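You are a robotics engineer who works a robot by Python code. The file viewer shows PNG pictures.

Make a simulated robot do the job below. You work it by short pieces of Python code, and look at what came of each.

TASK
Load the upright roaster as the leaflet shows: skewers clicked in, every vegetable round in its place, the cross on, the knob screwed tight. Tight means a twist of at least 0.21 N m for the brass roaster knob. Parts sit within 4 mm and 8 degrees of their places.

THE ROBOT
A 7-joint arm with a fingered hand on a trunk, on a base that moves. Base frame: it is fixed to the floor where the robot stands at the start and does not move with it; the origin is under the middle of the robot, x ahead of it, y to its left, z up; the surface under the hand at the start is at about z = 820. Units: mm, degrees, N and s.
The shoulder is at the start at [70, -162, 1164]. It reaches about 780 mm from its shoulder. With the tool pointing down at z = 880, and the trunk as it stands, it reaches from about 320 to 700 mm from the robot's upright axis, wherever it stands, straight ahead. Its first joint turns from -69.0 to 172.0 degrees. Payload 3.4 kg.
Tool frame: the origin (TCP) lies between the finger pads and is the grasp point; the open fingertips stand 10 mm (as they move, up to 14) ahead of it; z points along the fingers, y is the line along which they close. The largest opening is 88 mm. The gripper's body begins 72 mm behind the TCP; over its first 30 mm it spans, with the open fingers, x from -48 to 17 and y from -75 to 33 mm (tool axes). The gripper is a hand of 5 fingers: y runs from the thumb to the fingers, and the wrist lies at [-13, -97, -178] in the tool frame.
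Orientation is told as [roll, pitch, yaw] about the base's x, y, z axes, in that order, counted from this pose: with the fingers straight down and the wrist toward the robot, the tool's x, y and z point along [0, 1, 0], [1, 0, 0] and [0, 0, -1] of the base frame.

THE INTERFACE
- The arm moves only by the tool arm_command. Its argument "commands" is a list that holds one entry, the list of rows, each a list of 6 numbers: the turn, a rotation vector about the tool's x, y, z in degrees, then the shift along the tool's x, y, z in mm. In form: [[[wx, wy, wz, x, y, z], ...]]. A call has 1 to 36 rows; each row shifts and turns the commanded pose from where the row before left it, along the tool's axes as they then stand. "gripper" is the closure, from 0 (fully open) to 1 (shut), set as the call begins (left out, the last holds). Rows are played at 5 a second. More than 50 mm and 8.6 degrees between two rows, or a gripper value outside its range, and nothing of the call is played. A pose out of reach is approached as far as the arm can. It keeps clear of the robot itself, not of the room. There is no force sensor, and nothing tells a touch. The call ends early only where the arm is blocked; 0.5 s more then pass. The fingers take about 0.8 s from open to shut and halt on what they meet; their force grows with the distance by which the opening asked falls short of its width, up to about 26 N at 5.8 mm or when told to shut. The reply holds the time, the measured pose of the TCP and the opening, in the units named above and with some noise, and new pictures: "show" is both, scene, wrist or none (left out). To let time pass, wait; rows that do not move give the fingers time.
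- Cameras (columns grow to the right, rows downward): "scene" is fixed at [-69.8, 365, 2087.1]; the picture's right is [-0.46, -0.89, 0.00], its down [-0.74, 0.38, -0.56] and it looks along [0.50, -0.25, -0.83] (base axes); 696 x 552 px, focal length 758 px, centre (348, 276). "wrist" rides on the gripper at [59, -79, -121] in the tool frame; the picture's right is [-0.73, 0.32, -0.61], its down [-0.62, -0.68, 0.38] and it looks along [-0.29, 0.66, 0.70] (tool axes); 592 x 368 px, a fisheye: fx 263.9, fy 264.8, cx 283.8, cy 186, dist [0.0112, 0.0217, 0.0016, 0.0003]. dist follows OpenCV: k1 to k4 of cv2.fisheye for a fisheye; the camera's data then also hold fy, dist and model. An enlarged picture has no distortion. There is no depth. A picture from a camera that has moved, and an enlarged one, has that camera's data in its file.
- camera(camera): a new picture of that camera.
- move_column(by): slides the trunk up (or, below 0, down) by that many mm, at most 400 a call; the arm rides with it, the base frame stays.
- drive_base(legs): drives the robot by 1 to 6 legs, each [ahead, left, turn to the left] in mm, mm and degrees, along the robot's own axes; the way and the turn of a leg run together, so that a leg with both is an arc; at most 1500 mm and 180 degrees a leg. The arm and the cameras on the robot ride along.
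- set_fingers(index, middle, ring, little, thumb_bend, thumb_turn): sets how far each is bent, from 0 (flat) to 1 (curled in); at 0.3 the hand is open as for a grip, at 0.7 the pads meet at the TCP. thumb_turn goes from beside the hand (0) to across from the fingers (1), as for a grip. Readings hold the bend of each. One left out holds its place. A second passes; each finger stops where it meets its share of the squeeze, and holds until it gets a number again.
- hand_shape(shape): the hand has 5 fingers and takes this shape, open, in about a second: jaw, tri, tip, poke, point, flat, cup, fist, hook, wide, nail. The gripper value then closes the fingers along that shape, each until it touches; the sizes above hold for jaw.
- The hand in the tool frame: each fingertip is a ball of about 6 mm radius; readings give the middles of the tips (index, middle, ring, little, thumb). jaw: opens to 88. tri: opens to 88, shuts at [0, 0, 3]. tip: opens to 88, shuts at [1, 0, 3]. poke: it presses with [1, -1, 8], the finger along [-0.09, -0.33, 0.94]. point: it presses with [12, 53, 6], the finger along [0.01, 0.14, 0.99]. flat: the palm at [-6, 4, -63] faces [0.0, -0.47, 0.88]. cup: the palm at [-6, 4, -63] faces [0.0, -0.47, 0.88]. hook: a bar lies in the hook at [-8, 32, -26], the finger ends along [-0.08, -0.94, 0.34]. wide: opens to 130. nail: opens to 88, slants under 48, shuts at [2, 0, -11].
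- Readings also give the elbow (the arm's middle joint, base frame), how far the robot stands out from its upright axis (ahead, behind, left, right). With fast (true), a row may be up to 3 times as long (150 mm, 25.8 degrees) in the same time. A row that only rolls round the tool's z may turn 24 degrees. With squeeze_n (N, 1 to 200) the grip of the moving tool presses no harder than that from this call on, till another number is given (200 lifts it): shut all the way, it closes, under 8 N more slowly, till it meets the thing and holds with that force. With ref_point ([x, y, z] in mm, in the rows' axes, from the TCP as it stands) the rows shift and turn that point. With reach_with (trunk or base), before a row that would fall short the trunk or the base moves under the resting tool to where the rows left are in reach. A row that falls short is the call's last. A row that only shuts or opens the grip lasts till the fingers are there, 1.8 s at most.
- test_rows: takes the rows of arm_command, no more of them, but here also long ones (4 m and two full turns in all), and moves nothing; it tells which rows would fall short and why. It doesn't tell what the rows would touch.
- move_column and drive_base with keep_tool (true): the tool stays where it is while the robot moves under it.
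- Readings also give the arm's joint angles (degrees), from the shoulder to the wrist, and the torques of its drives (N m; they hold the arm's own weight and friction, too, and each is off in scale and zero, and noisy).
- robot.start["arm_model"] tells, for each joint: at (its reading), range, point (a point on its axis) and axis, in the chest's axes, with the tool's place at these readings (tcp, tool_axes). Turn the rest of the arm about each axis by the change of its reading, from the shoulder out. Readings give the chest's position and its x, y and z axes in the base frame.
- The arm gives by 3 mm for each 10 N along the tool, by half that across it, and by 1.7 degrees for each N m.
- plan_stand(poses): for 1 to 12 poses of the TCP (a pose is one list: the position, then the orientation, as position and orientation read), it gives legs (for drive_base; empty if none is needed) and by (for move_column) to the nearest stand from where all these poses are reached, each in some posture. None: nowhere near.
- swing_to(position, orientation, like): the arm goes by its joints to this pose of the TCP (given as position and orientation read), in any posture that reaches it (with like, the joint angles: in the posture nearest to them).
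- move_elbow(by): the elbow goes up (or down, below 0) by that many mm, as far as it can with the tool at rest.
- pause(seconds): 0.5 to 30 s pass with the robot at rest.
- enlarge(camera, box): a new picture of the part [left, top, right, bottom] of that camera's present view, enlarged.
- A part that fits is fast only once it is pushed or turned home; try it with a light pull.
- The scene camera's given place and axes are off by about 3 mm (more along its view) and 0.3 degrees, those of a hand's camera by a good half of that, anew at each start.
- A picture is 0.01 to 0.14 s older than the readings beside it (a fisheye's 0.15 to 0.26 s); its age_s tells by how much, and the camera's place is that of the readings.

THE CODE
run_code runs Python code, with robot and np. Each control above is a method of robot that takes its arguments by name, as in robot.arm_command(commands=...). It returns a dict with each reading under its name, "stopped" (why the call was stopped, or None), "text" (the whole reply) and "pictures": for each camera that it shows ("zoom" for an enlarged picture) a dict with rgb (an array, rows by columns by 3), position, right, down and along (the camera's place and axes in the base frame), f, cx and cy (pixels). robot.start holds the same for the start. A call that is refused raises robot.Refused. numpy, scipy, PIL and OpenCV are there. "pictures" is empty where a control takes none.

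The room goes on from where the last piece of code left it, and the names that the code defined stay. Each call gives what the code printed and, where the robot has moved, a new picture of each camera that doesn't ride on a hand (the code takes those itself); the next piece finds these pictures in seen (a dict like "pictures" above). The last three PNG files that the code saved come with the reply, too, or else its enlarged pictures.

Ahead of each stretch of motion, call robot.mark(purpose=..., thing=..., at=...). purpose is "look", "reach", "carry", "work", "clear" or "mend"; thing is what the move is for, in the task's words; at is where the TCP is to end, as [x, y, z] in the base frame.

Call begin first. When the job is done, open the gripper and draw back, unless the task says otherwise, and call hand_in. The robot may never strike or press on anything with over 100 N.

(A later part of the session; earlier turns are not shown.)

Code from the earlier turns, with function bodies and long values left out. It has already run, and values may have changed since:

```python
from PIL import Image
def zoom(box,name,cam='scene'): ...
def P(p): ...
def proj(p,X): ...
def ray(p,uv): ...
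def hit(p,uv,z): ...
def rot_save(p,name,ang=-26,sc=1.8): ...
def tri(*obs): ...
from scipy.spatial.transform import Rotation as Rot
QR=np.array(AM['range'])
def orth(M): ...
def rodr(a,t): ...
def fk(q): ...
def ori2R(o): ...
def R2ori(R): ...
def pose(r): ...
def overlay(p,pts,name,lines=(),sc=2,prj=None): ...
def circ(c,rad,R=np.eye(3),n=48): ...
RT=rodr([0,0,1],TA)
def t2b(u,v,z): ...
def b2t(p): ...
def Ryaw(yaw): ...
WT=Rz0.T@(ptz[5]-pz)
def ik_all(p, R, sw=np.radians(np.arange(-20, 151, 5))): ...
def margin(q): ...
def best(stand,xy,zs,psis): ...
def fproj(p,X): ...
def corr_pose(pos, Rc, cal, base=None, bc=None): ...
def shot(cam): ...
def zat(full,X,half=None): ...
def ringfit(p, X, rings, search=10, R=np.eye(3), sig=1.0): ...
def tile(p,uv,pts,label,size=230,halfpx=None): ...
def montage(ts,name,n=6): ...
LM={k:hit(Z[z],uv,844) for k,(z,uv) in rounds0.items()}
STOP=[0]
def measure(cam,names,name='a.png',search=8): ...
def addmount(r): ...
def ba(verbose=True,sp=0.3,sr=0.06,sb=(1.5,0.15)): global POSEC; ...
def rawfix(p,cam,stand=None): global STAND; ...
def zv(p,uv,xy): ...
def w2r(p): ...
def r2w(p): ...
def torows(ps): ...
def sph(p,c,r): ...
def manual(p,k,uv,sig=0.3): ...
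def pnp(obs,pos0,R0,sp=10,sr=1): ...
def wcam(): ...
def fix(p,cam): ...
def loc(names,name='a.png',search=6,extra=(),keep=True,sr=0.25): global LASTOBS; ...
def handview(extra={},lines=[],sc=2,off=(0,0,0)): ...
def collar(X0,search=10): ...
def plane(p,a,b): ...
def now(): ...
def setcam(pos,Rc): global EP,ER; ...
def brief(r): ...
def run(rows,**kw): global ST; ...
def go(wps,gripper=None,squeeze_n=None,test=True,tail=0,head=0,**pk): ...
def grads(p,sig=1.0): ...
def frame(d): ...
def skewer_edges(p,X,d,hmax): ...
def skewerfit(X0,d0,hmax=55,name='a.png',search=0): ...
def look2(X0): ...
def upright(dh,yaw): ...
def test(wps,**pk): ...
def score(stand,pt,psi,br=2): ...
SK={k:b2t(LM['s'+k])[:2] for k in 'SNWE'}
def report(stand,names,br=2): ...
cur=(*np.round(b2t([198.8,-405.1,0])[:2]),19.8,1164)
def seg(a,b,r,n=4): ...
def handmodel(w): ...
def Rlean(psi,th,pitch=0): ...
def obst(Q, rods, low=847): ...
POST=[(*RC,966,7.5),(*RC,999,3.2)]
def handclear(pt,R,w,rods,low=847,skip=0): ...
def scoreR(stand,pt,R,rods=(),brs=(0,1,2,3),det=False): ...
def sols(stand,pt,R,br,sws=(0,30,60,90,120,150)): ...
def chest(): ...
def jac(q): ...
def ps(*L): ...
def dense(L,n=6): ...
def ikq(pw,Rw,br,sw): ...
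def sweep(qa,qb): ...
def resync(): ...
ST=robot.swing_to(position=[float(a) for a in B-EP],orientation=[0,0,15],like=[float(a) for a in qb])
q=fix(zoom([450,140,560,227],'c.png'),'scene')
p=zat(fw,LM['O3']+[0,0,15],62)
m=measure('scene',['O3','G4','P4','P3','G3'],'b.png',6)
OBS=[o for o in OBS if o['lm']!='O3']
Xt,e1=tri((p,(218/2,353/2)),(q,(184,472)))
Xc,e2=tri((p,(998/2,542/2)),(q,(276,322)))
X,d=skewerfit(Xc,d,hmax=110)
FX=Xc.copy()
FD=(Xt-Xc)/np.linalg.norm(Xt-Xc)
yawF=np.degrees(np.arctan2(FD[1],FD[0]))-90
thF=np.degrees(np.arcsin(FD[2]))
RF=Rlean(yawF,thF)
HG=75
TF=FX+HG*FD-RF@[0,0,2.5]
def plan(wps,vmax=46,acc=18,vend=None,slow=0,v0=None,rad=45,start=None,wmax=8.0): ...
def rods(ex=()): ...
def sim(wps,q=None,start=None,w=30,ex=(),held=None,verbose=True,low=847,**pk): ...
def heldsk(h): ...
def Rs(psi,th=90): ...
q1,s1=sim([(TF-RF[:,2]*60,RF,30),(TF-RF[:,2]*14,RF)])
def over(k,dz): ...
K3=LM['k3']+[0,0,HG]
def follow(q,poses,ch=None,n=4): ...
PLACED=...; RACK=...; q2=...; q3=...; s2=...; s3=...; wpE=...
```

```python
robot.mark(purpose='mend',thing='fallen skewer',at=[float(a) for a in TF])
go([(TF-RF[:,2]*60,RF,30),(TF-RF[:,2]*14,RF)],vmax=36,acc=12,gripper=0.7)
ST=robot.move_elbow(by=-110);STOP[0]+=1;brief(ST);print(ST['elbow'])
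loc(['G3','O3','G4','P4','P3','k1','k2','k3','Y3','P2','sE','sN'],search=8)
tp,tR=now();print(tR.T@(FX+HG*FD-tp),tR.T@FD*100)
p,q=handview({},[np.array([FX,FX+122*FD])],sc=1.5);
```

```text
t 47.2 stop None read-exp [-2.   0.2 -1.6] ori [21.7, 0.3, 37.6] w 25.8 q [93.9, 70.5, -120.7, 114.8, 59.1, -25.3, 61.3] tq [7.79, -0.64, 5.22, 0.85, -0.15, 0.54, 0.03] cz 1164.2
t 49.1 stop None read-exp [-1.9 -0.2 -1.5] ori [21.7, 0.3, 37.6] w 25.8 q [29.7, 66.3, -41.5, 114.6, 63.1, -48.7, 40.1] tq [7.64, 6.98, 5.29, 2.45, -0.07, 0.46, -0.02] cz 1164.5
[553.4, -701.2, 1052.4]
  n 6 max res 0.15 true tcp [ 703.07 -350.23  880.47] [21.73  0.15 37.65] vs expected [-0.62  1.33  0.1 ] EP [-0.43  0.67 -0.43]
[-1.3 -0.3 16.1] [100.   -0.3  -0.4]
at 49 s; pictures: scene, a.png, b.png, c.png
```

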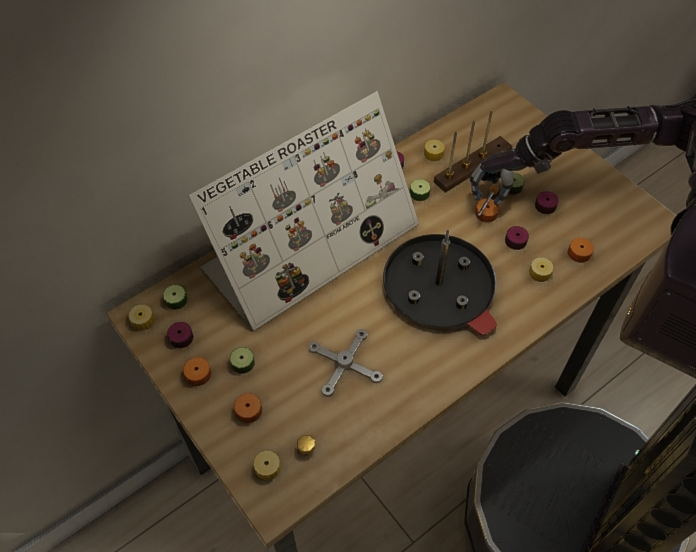

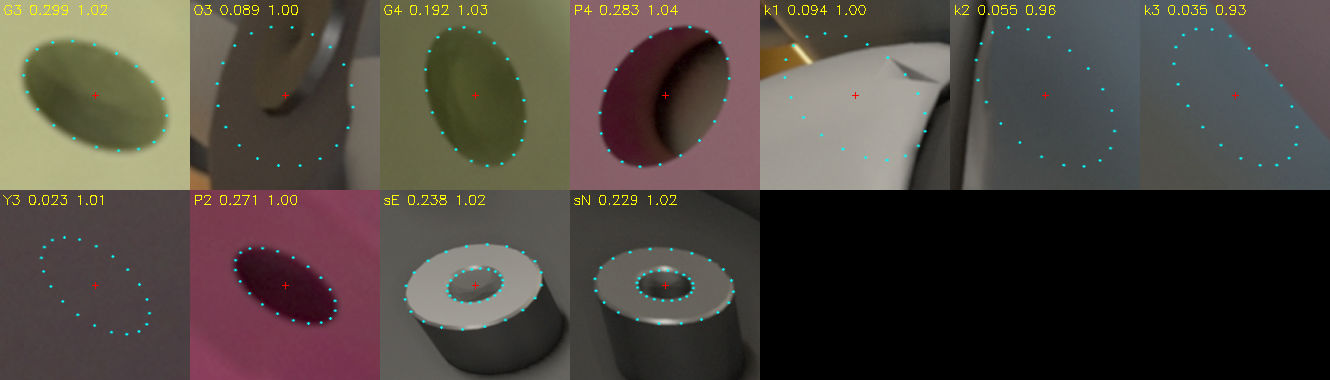

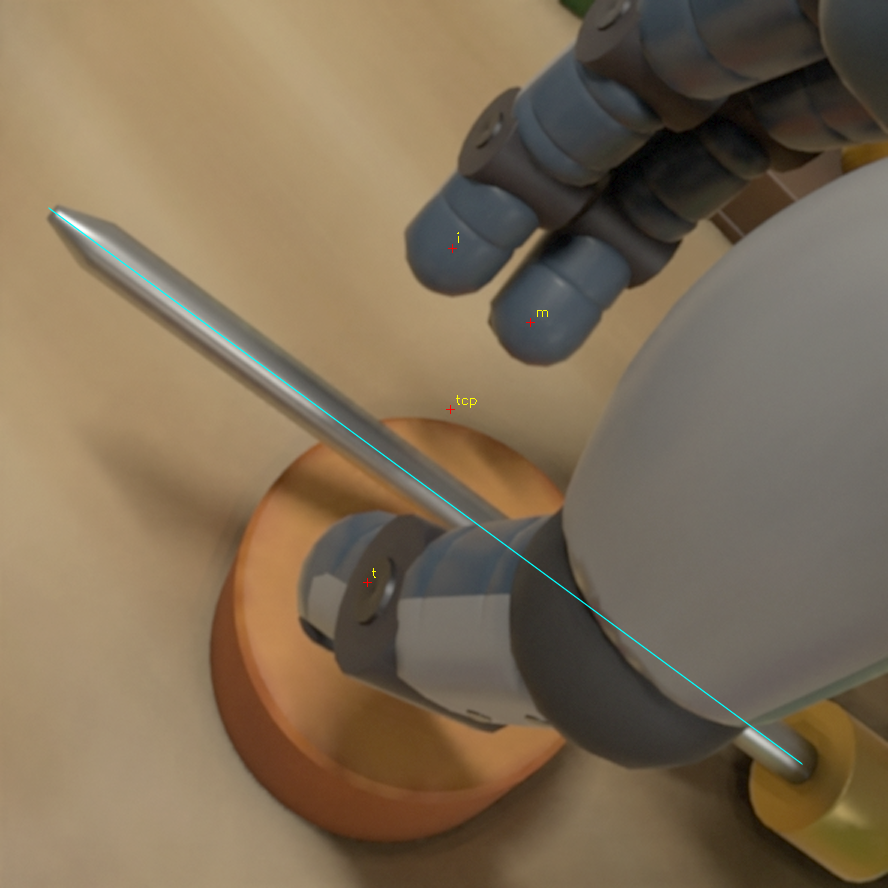

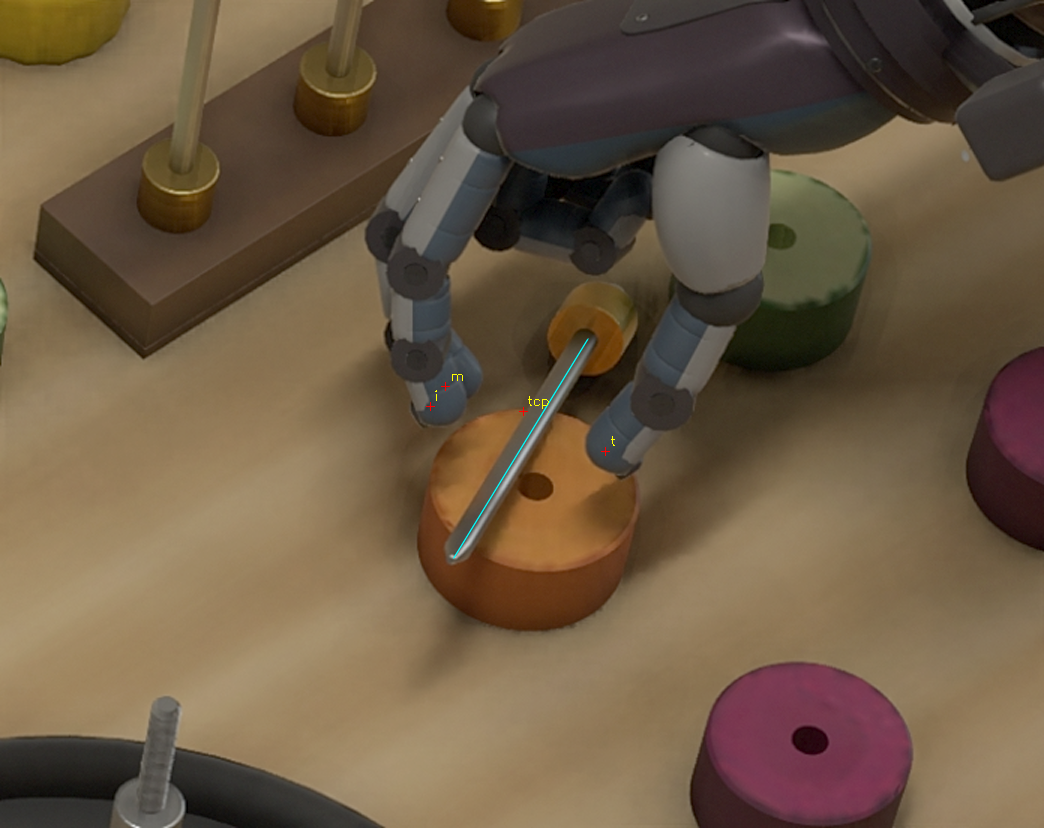

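```python
run([[0,0,0,-0.7,-0.2,8],[0,0,0,-0.6,-0.1,6.6]])
run([[0]*6,[0]*6],gripper=1.0,squeeze_n=16);print(ST['fingertips'],ST['bend'])
loc(['G3','G4','P4','P3','P2','sE','sN'],search=5)
tp,tR=now();print(tR.T@(FX+HG*FD-tp),tR.T@FD*100)
p,q=handview({},[np.array([FX,FX+122*FD])],sc=1.5);
```

```text
t 49.9 stop None read-exp [-0.6  1.7 -1.7] ori [21.7, 0.3, 37.6] w 25.8 q [28.5, 65.1, -42.4, 114.0, 60.7, -47.5, 40.6] tq [6.97, 7.12, 5.05, 2.33, -0.07, 0.58, 0.04] cz 1164.4
t 51.4 stop None read-exp [-0.6  1.6 -1.6] ori [21.7, 0.3, 37.6] w 0.0 q [28.5, 65.1, -42.4, 114.0, 60.7, -47.4, 40.6] tq [6.97, 7.77, 5.12, 2.29, 0.0, 0.52, -0.01] cz 1164.4
[[6.9, 4.9, 3.2], [-7.2, 1.5, 3.0], [-21.5, -5.9, -48.8], [-30.6, -6.5, -54.2], [0.8, -3.2, 0.4]] [0.71, 0.71, 0.97, 0.98, 0.72, 1.0]
  n 6 max res 0.15 true tcp [ 699.84 -347.08  865.61] [21.62  0.12 37.6 ] vs expected [-0.39  0.02 -0.81] EP [-0.26 -0.88  0.31]
[0.1 0.3 0.6] [100.   -0.4  -0.6]
at 51 s; pictures: scene, a.png, b.png, c.png
```

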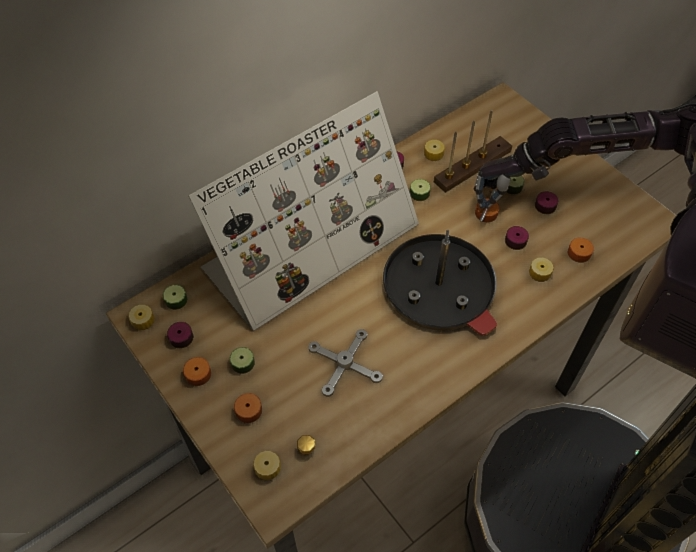

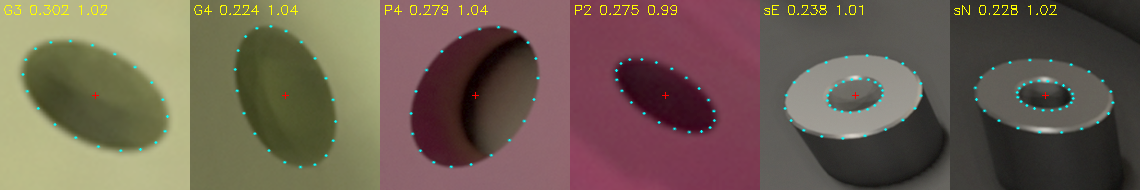

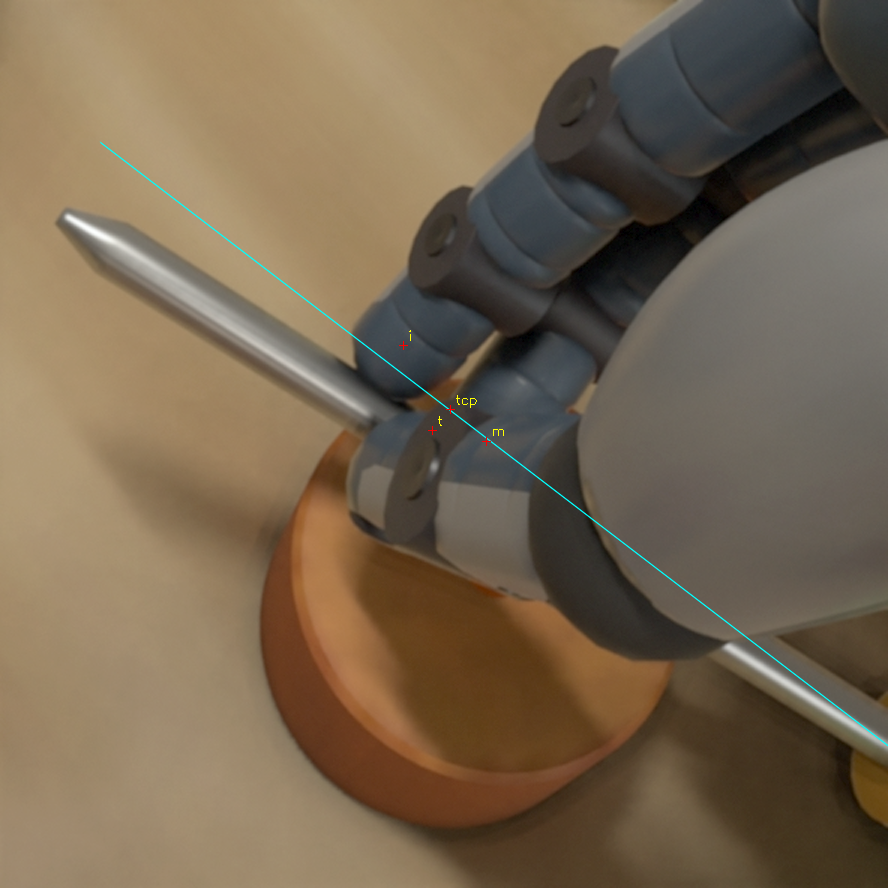

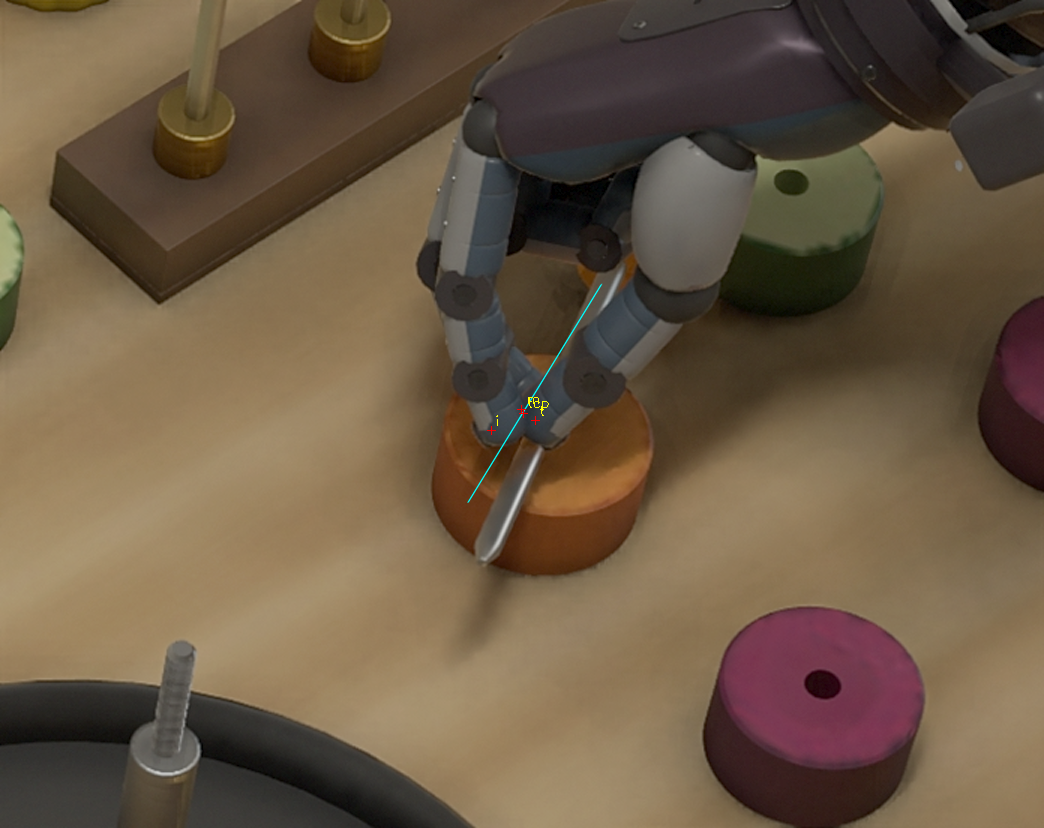

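```python
Xt,e1=tri((p,(65/1.5,216/1.5)),(q,(485/1.5,559/1.5)));print(Xt,e1,tR.T@(Xt-tp))
fw=shot('wrist');p2=zat(fw,FX+[0,0,8],50);Image.fromarray(np.clip(255*(p2['rgb']/255.)**0.7,0,255).astype(np.uint8)).resize((888,888),Image.BICUBIC).save('a.png')
n1=plane(p,(65/1.5,216/1.5),(880/1.5,742/1.5));n2=plane(q,(485/1.5,559/1.5),(613/1.5,272/1.5));d=np.cross(n1,n2);d/=np.linalg.norm(d)*np.sign(d@FD)
print(d*100,tR.T@d*100,'at grip',tR.T@(Xt-47*d-tp),'collar',Xt-122*d)
fs=shot('scene');q2=zat(fs,tp,16);Image.fromarray(np.clip(255*(q2['rgb']/255.)**0.6,0,255).astype(np.uint8)).resize((1044,828),Image.BICUBIC).save('b.png')
m=measure('scene',['G4'],'c.png',6);print(m['G4']['d'])
```

```text
[ 667.8 -313.6  870.6] [2.55, 2.55] [44.7 -5.  12.3]
[-61.8  70.5  34.7] [99.8 -6.   2.3] at grip [-2.2 -2.1 11.3] collar [ 743.2 -399.6  828.3]
[-0.1  0.1 -0. ]
at 51 s; pictures: a.png, b.png, c.png
```

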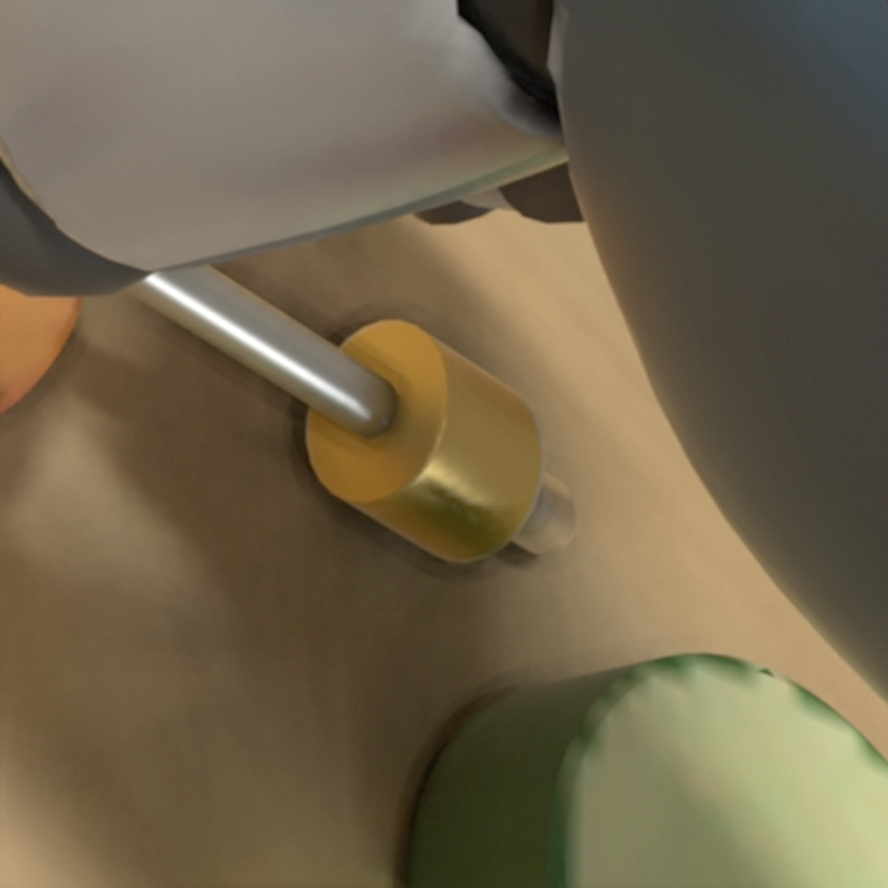

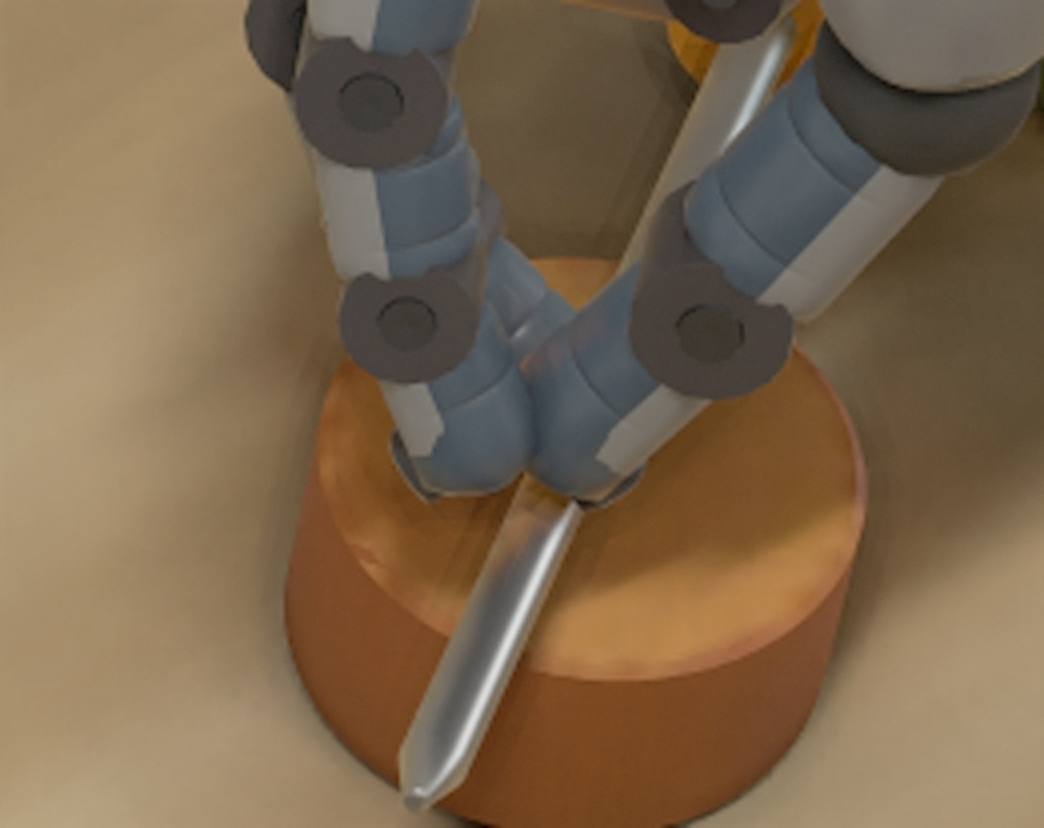

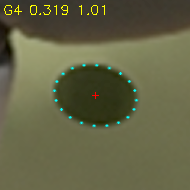

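```python
c0=wcam();MP=np.array([58.4,-75.3,-119.3]);setcam(*c0)
run([[0,0,0,0,0,-4],[0,0,0,0,0,-4],[0,0,0,0,0,-4]])
run([[0,0,0,4,0,-1],[0,0,0,5,0,-1],[0,0,0,4,0,0],[0]*6,[0]*6],gripper=0.7)
loc(['G3','G4','P4','P3','P2','sE','sN'],search=5)
tp,tR=now();print(ST['fingertips'])
p,q=handview({},[np.array([FX,FX+122*FD])],sc=1.5);
fw=shot('wrist');p2=zat(fw,FX+[0,0,8],50);overlay(p2,[FX],'a.png',sc=1.5)
```

```text
true tcp [ 698.3  -348.19  868.44] [21.62  0.12 37.6 ] vs expected [-1.54 -1.1   2.83] EP [-1.8  -1.99  3.14]
t 52.6 stop None read-exp [ 0.7 -1.2  3.6] ori [21.7, 0.3, 37.6] w 0.0 q [29.5, 66.4, -41.7, 114.5, 62.9, -48.3, 40.0] tq [7.59, 7.09, 5.12, 2.1, 0.01, 0.51, -0.04] cz 1164.4
t 53.7 stop None read-exp [ 1.5 -0.6  1.8] ori [21.7, 0.3, 37.6] w 26.5 q [30.4, 65.3, -41.6, 116.3, 61.1, -50.5, 42.6] tq [7.26, 7.14, 5.07, 1.92, 0.04, 0.61, -0.06] cz 1164.4
  n 6 max res 0.13 true tcp [ 694.84 -343.14  886.78] [21.55  0.11 37.61] vs expected [ 0.73 -0.46  0.54] EP [-2.56 -1.84  1.88]
[[7.1, 18.6, 3.0], [-8.9, 19.3, 3.3], [-20.7, -5.6, -46.4], [-29.9, -6.8, -51.5], [0.3, -19.7, 2.0]]
at 54 s; pictures: scene, b.png, c.png, a.png
```

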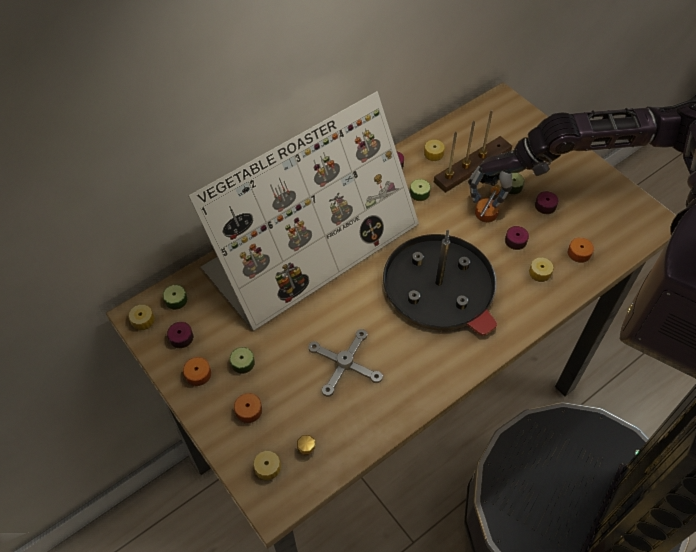

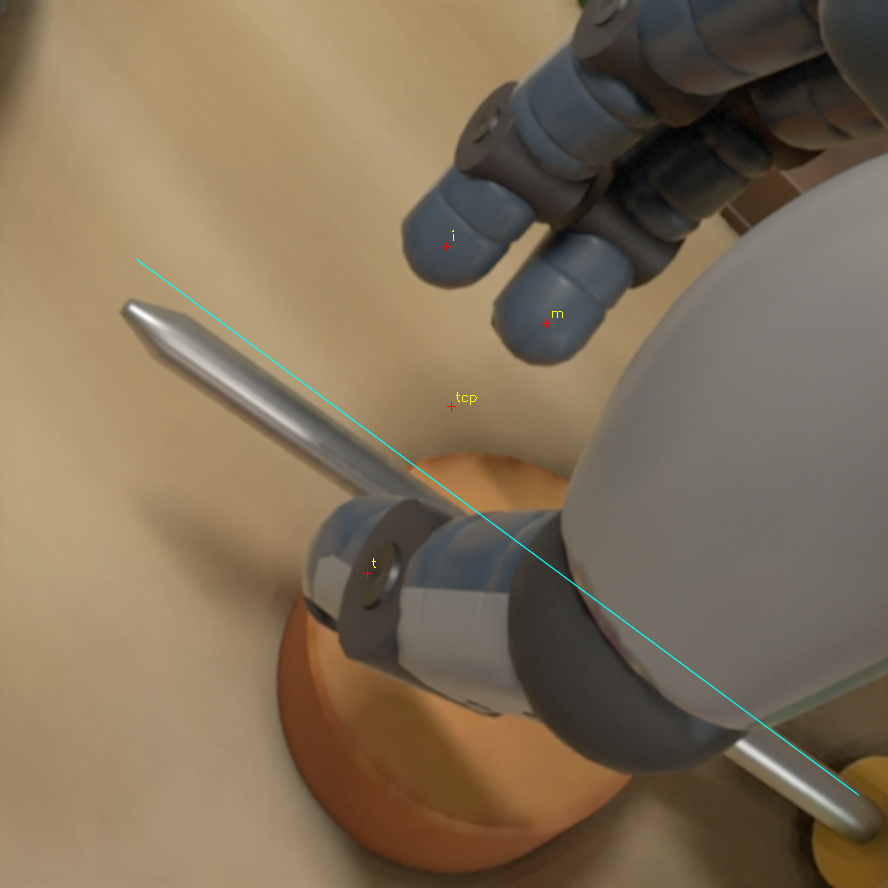

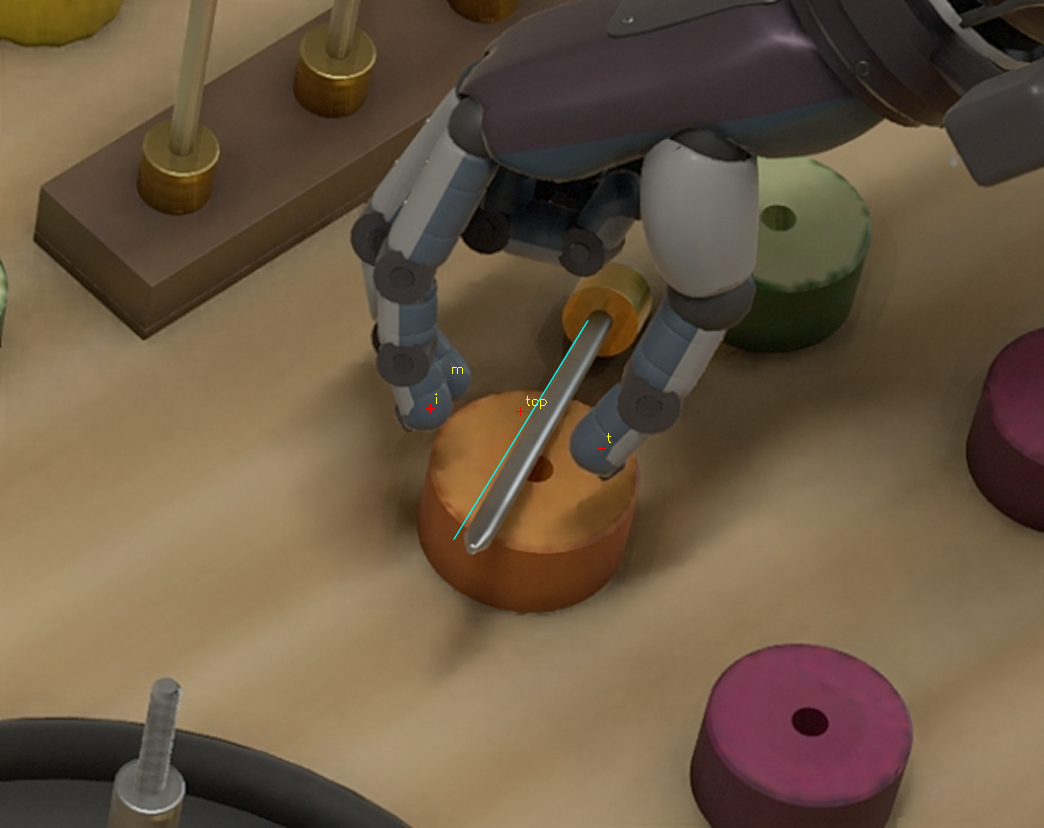

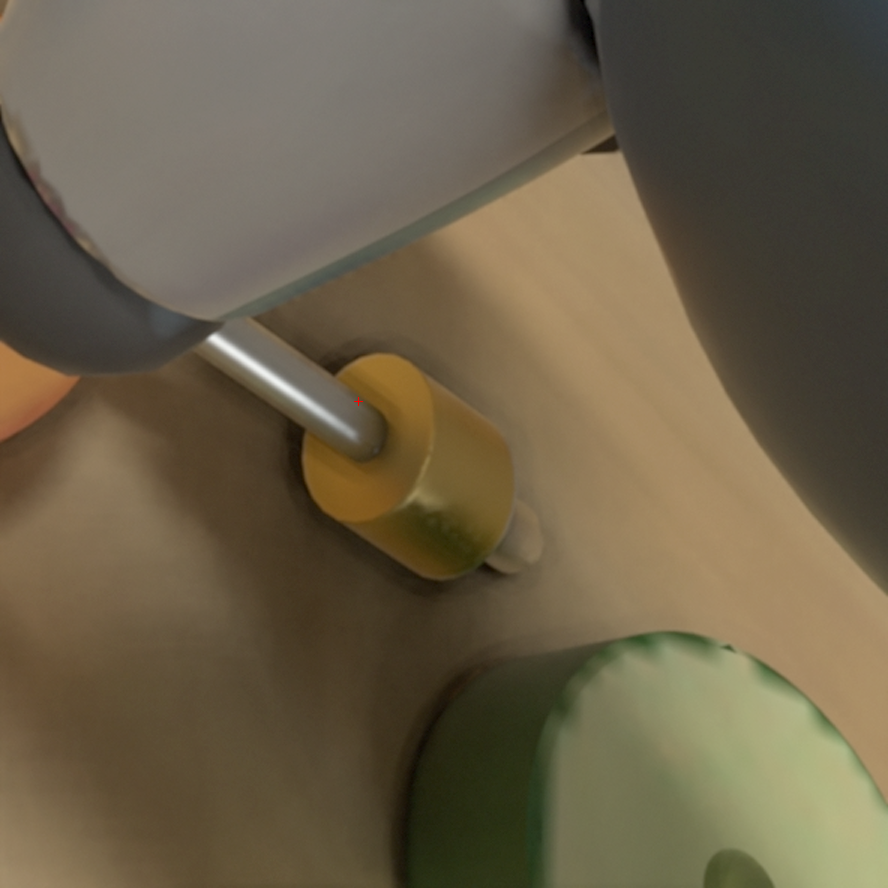

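```python
Xt,e1=tri((p,(128/1.5,307/1.5)),(q,(475/1.5,548/1.5)));Xc,e2=tri((p2,(362/1.5,437/1.5)),(q,(601/1.5,321/1.5)))
print(Xt,e1,Xc,e2,np.linalg.norm(Xt-Xc));FX=Xc.copy();FD=(Xt-Xc)/np.linalg.norm(Xt-Xc)
m=measure('scene',['O3'],'c.png',4);print(m['O3']['d'])
HG=86;G=tR.T@(FX+HG*FD-tp);print(G,tR.T@FD*100)
assert max(e1+e2)<0.6
sh=G-[0,-0.3,-2.0]
run([[0,0,0,*(sh*[0.6,0.6,0.4])],[0,0,0,*(sh*[0.4,0.4,0.4])],[0,0,0,*(sh*[0,0,0.2])]])
run([[0]*6,[0]*6,[0]*6],gripper=1.0,squeeze_n=12);print(ST['fingertips'],ST['bend'])
ST=robot.pause(seconds=0.8);print(ST['fingertips'],ST['grip_width'])
loc(['G3','G4','P4','P3','P2','sE','sN'],search=5)
tp,tR=now();print(tR.T@(FX+HG*FD-tp),tR.T@FD*100)
p,q=handview({},[np.array([FX,FX+122*FD])],sc=1.5);
fs=shot('scene');q2=zat(fs,tp,16);Image.fromarray(np.clip(255*(q2['rgb']/255.)**0.6,0,255).astype(np.uint8)).resize((1044,828),Image.BICUBIC).save('c.png')
```

```text
[ 670.5 -316.4  880.3] [0.26, 0.26] [ 741.1 -404.8  836.2] [0.13, 0.13] 121.3813540011617
[-0.6 -0.2  0. ]
[-4.3 -2.4 19.1] [100.   -1.7   0.4]
t 54.7 stop None read-exp [-0.4  0.2 -0.8] ori [21.7, 0.3, 37.6] w 26.7 q [28.0, 63.9, -42.5, 115.3, 58.1, -48.3, 42.9] tq [6.9, 6.81, 4.92, 2.21, -0.11, 0.55, 0.01] cz 1164.4
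t 56.7 stop None read-exp [-0.5 -0.  -0.3] ori [21.7, 0.3, 37.6] w 0.2 q [28.0, 64.0, -42.5, 115.4, 58.1, -48.3, 43.0] tq [7.38, 7.09, 5.15, 2.32, -0.04, 0.58, -0.03] cz 1164.4
[[7.4, 2.2, 2.9], [-8.7, -0.2, 1.0], [-21.1, -6.6, -50.1], [-30.3, -7.5, -54.3], [0.2, -3.4, 0.7]] [0.71, 0.72, 0.98, 0.99, 0.69, 1.0]
[[7.4, 0.9, 3.2], [-8.7, -0.2, 1.0], [-21.0, -4.9, -53.5], [-29.8, -4.9, -58.6], [0.0, -4.4, 0.6]] 0.2
  n 6 max res 0.11 true tcp [ 690.41 -341.07  866.05] [21.62  0.14 37.59] vs expected [-0.45  0.35  0.44] EP [-2.59 -1.47  2.65]
[-0.7 -0.2 -1.8] [100.   -1.8   0.5]
at 57 s; pictures: scene, a.png, b.png, c.png
```

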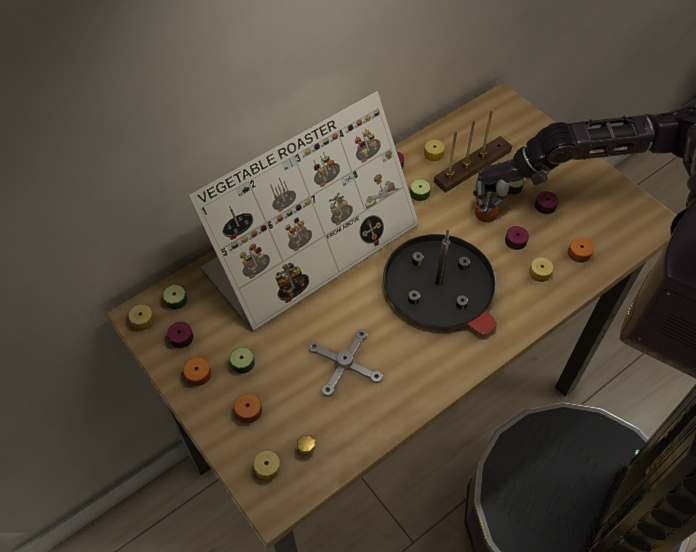

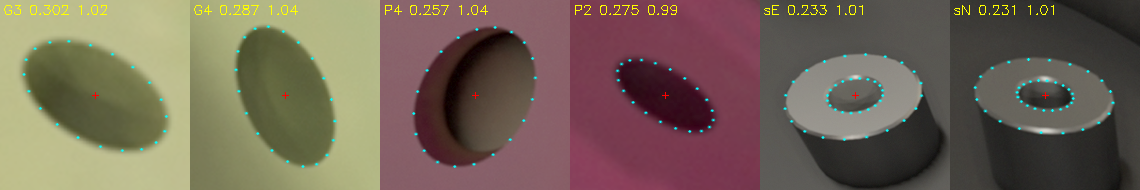

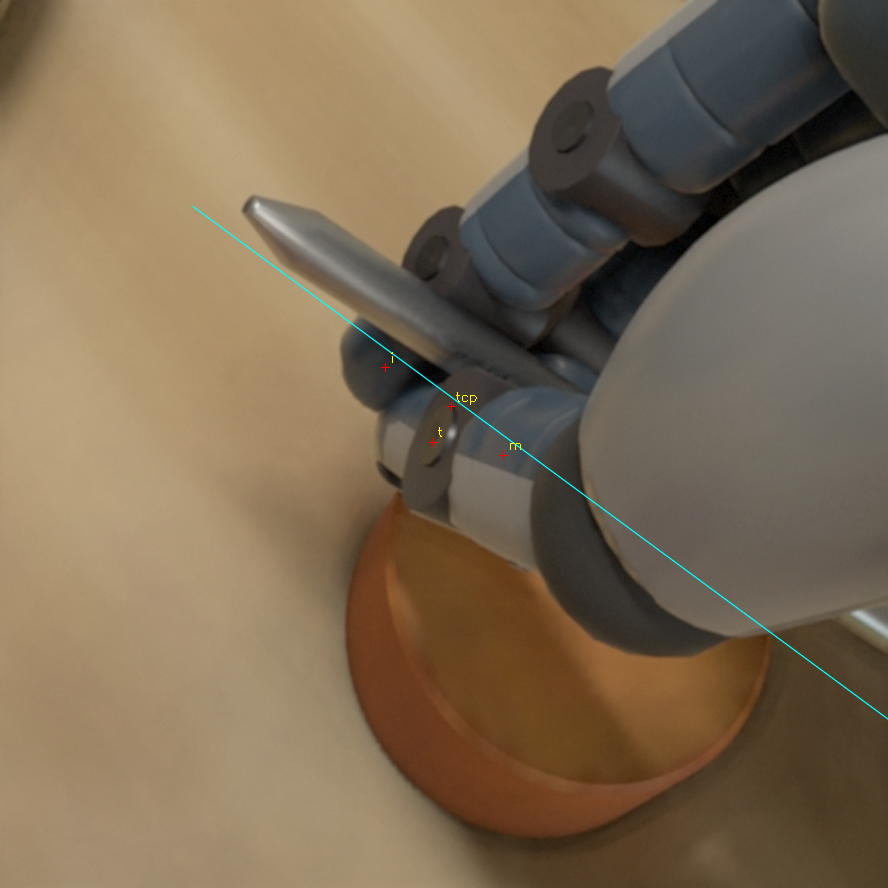

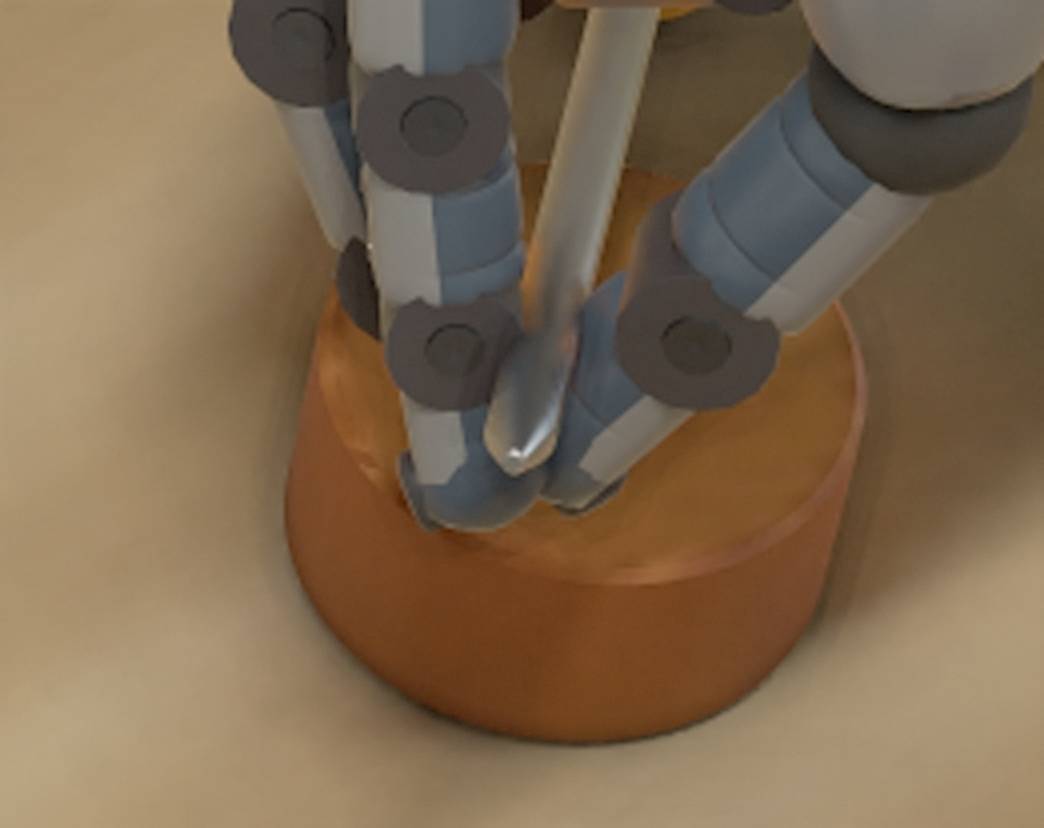

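```python
Xt,e1=tri((p,(251/1.5,205/1.5)),(q2,(516/1.5,463/1.5)));print(Xt,e1,tR.T@(Xt-tp))
fw=shot('wrist');p2=zat(fw,FX+[0,0,12],55);Image.fromarray(np.clip(255*(p2['rgb']/255.)**0.7,0,255).astype(np.uint8)).resize((888,888),Image.BICUBIC).save('a.png')
n1=plane(p,(251/1.5,205/1.5),(872/1.5,625/1.5));n2=plane(q2,(516/1.5,463/1.5),(622/1.5,15/1.5));d=np.cross(n1,n2);d/=np.linalg.norm(d)*np.sign(d@FD)
print(d*100,tR.T@d*100,'at grip',tR.T@(Xt-36*d-tp),'collar',Xt-121.5*d,FX)
overlay(q,[],'b.png',[np.array([Xt,Xt-121.5*d])],sc=1.5)
```

```text
[ 671.1 -323.2  890.5] [0.22, 0.22] [ 33.1  -4.5 -13.1]
[-64.9  60.5  46.1] [ 98.4 -14.6 -10.6] at grip [-2.3  0.8 -9.3] collar [ 749.9 -396.7  834.4] [ 741.1 -404.8  836.2]
at 57 s; pictures: a.png, b.png
```

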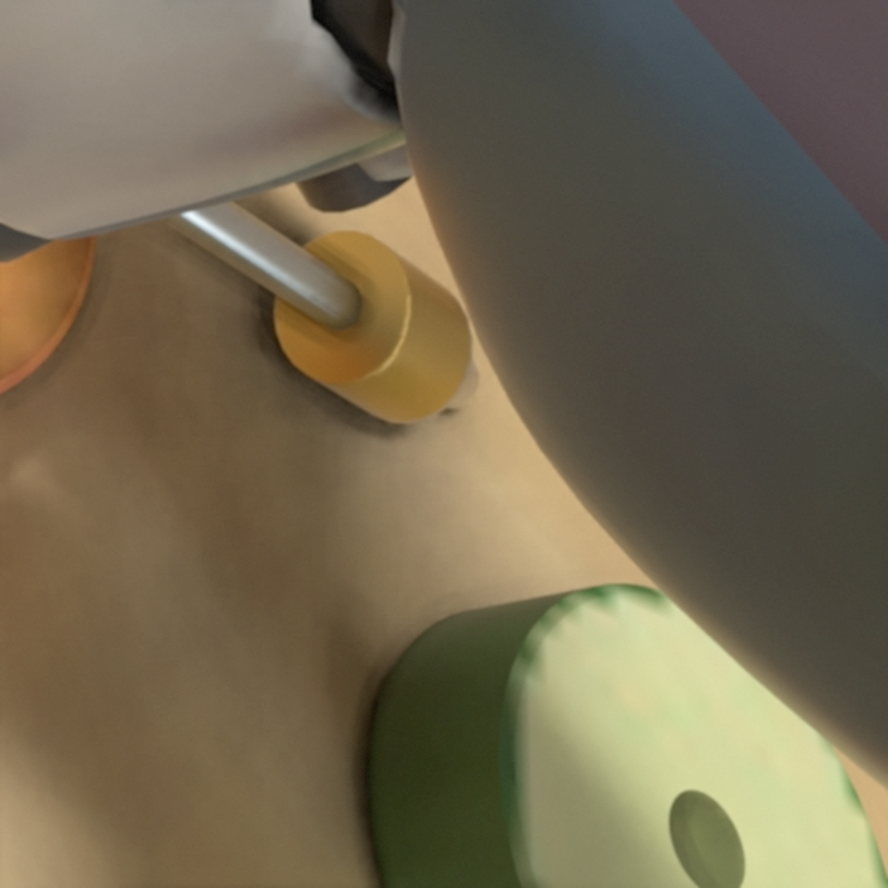

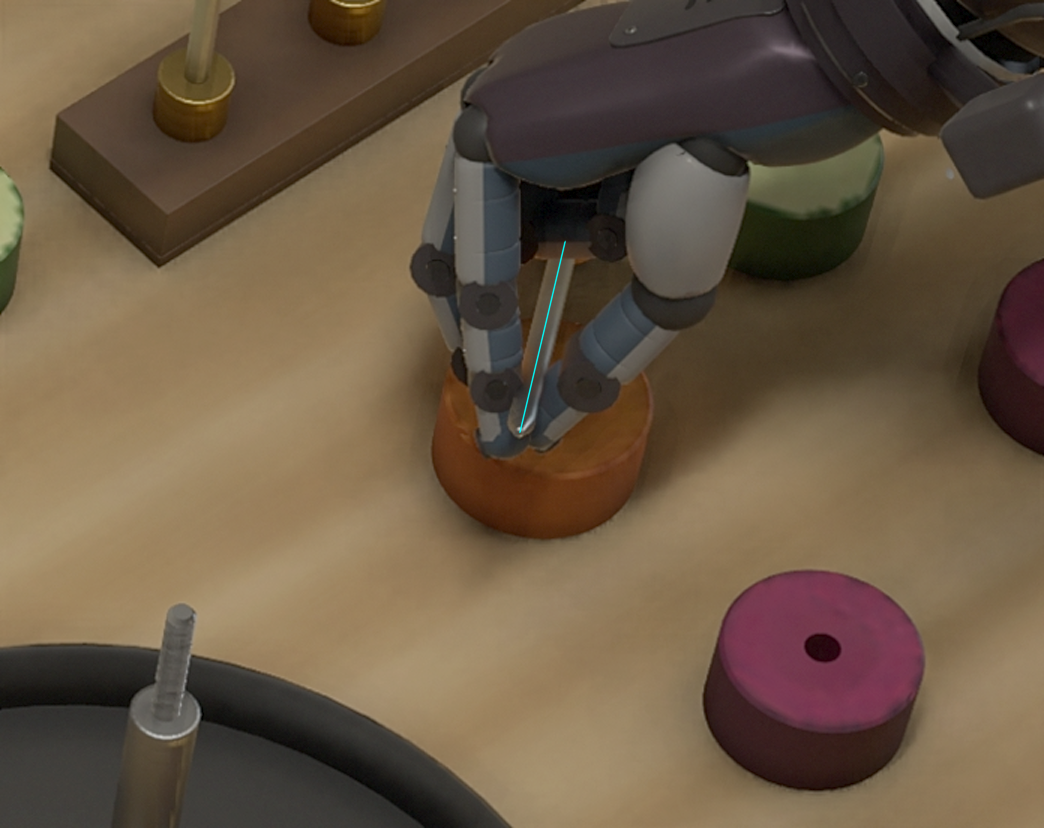

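```python
Xc=hit(p2,(338/1.5,305/1.5),837.5);print(Xc,np.linalg.norm(Xt-Xc))
cb=b2t(FX-6.5*FD);psF=np.degrees(np.arctan2(FD[1],FD[0]))-90-10.4;print(cb,psF)
for ps_ in (psF,psF+20,psF-20,psF+45,psF+70):
  for th in (25,30,40):
    R=Rlean(ps_,21.3-90+th+90-90+90-90+0) if False else Rlean(ps_,-(90-21.3-th))
    print(round(ps_),th,(R.T@b2t(rodr([0,0,1],np.radians(ps_-psF))@FD)*100).round(),[scoreR(st,cb,R,POST,det=True)[:2] for st in (cur,(122,-434,20,1264),(122,-434,20,1364),(60,-300,0,1264),(60,-200,0,1264),(100,-100,-10,1264),(100,-200,-20,1300))],round(handclear(cb,R,30,rods(),835,25)))
```

```text
[ 750.4 -398.2  837.5] 121.30429965080556
[ 658.7 -537.2  833.8] 28.237873437176866
28 25 [ 42.  -0. -91.] [(-1, 0), (24, 0), (34, 0), (36, 0), (46, 0), (37, 0), (28, 0)] -4
28 30 [ 50.  -0. -87.] [(2, 0), (23, 0), (35, 0), (36, 0), (50, 0), (34, 0), (27, 0)] -2
28 40 [ 64.  -0. -77.] [(12, 0), (21, 0), (37, 0), (44, 0), (46, 0), (25, 0), (22, 0)] 0
48 25 [ 42.   0. -91.] [(13, 0), (35, 0), (48, 0), (53, 0), (48, 0), (25, 0), (24, 0)] -4
48 30 [ 50.   0. -87.] [(19, 0), (31, 0), (49, 0), (56, 0), (45, 0), (20, 0), (21, 0)] -2
48 40 [ 64.   0. -77.] [(25, 0), (36, 0), (49, 0), (57, 0), (34, 0), (8, 0), (11, 0)] 0
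8 25 [ 42.  -0. -91.] [(-3, 0), (13, 0), (23, 0), (27, 0), (35, 0), (34, 0), (17, 0)] -4
8 30 [ 50.  -0. -87.] [(-2, 0), (13, 0), (24, 0), (27, 0), (34, 0), (34, 0), (19, 0)] -2
8 40 [ 64.  -0. -77.] [(3, 0), (12, 0), (28, 0), (30, 0), (42, 0), (30, 0), (20, 0)] 0
73 25 [ 42.  -0. -91.] [(25, 0), (43, 0), (66, 0), (50, 0), (21, 0), (-99, None), (-99, None)] -4
73 30 [ 50.  -0. -87.] [(27, 0), (43, 0), (68, 0), (46, 0), (17, 0), (-99, None), (-99, None)] -2
73 40 [ 64.  -0. -77.] [(31, 0), (46, 0), (66, 0), (34, 0), (5, 0), (-99, None), (-99, None)] 0
98 25 [ 42.  -0. -91.] [(36, 0), (53, 0), (46, 1), (13, 0), (-99, None), (-99, None), (-99, None)] -4
98 30 [ 50.  -0. -87.] [(37, 0), (54, 0), (46, 1), (10, 0), (-99, None), (-99, None), (-99, None)] -2
98 40 [ 64.  -0. -77.] [(42, 0), (57, 1), (41, 0), (0, 0), (-99, None), (-99, None), (-99, None)] 0
at 57 s; pictures: none, as the robot has not moved
```

```python
TH=22
okps={}
for k in 'ENSW':
    c=[(ps,round(handclear(np.r_[SK[k],854],Rlean(ps,TH),26,POST,830,25))) for ps in range(-120,151,10)]
    okps[k]=[ps for ps,v in c if v>=9];print(k,[a for a in c if a[1]>3])
SW2=np.radians(np.arange(40,171,10))
import itertools,time
t0=time.time();res=[]
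for u,v,h,zc in itertools.product((60,100,140),(-430,-330,-230,-130),(-10,10,30),(1164,1264)):
    st=(u,v,h,zc);o={}
    o['k3']=max((round(scoreR(st,np.array([745,-577,851.]),Rlean(ps,TH),brs=(0,))),ps) for ps in (-40,-20,0,20))
    if o['k3'][0]<5: continue
    o['F']=round(scoreR(st,cb,Rlean(psF,-(90-21.3-TH)),brs=(0,)))
    for k in 'ENSW': o[k]=max((round(min(scoreR(st,np.r_[SK[k],z],Rlean(ps,TH),brs=(0,)) for z in (853,900))),ps) for ps in okps[k][::1] if (ps%20==0 or k=='W'))
    res.append((min(o[k][0] for k in ('k3','E','N','S','W')),st,o))
res.sort(key=lambda a:-a[0])
for a in res[:14]: print(a)
print(time.time()-t0)
```

```text
E [(-70, 4), (-60, 14), (-50, 25), (-40, 26), (-30, 26), (-20, 26), (-10, 26), (0, 26), (10, 26), (20, 26), (30, 26), (40, 26), (50, 26), (60, 26), (70, 26), (80, 23), (90, 19), (100, 14), (110, 10), (120, 9), (130, 9)]
N [(20, 4), (30, 14), (40, 25), (50, 26), (60, 26), (70, 26), (80, 26), (90, 26), (100, 26), (110, 16), (120, 8)]
S [(-120, 26), (-110, 26), (-100, 26), (-90, 26), (-80, 26), (-70, 26), (-60, 26), (-50, 26), (-40, 26), (-30, 26), (-20, 26), (-10, 23), (0, 19), (10, 14), (20, 10), (30, 9), (40, 9)]
W [(-120, 26), (-110, 26), (-100, 23), (-90, 20), (-80, 14), (-70, 10), (-60, 9), (-50, 9), (110, 4), (120, 13), (130, 25), (140, 26), (150, 26)]
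(18, (100, -230, 30, 1264), {'k3': (43, -40), 'F': 43, 'E': (38, 60), 'N': (46, 40), 'S': (18, 40), 'W': (19, 120)})
(17, (140, -230, 10, 1264), {'k3': (55, -40), 'F': 39, 'E': (42, 60), 'N': (45, 40), 'S': (17, 40), 'W': (18, 120)})
(17, (140, -130, 30, 1264), {'k3': (21, -40), 'F': 43, 'E': (23, 0), 'N': (31, 60), 'S': (17, 40), 'W': (18, 120)})
(16, (100, -330, 30, 1264), {'k3': (58, -20), 'F': 31, 'E': (39, 60), 'N': (48, 60), 'S': (16, 40), 'W': (17, 120)})
(16, (140, -430, 30, 1264), {'k3': (60, 0), 'F': 13, 'E': (41, 80), 'N': (49, 60), 'S': (16, 40), 'W': (20, 120)})
(15, (140, -130, 10, 1264), {'k3': (17, -40), 'F': 52, 'E': (43, 40), 'N': (49, 40), 'S': (23, 40), 'W': (15, 120)})
(14, (140, -330, 10, 1264), {'k3': (56, -20), 'F': 25, 'E': (39, 60), 'N': (47, 40), 'S': (18, 40), 'W': (14, 120)})
(11, (140, -230, 30, 1264), {'k3': (45, -20), 'F': 40, 'E': (33, 80), 'N': (43, 60), 'S': (11, 40), 'W': (22, 120)})
(11, (140, -130, 10, 1164), {'k3': (48, -40), 'F': 40, 'E': (30, 40), 'N': (40, 40), 'S': (11, 40), 'W': (11, 120)})
(10, (100, -430, 30, 1164), {'k3': (55, 0), 'F': -2, 'E': (39, 80), 'N': (45, 60), 'S': (10, 40), 'W': (12, 120)})
(10, (140, -330, 30, 1264), {'k3': (57, -20), 'F': 31, 'E': (39, 80), 'N': (45, 60), 'S': (10, 40), 'W': (25, 120)})
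(9, (60, -330, 30, 1164), {'k3': (58, -20), 'F': 15, 'E': (38, 60), 'N': (44, 40), 'S': (12, 40), 'W': (9, 120)})
(9, (60, -230, 30, 1264), {'k3': (19, -40), 'F': 44, 'E': (38, 40), 'N': (52, 40), 'S': (25, 40), 'W': (9, 120)})
(8, (100, -230, 10, 1164), {'k3': (44, -40), 'F': 25, 'E': (35, 60), 'N': (45, 40), 'S': (12, 40), 'W': (8, 120)})
4.48100471496582
at 57 s; pictures: none, as the robot has not moved
```

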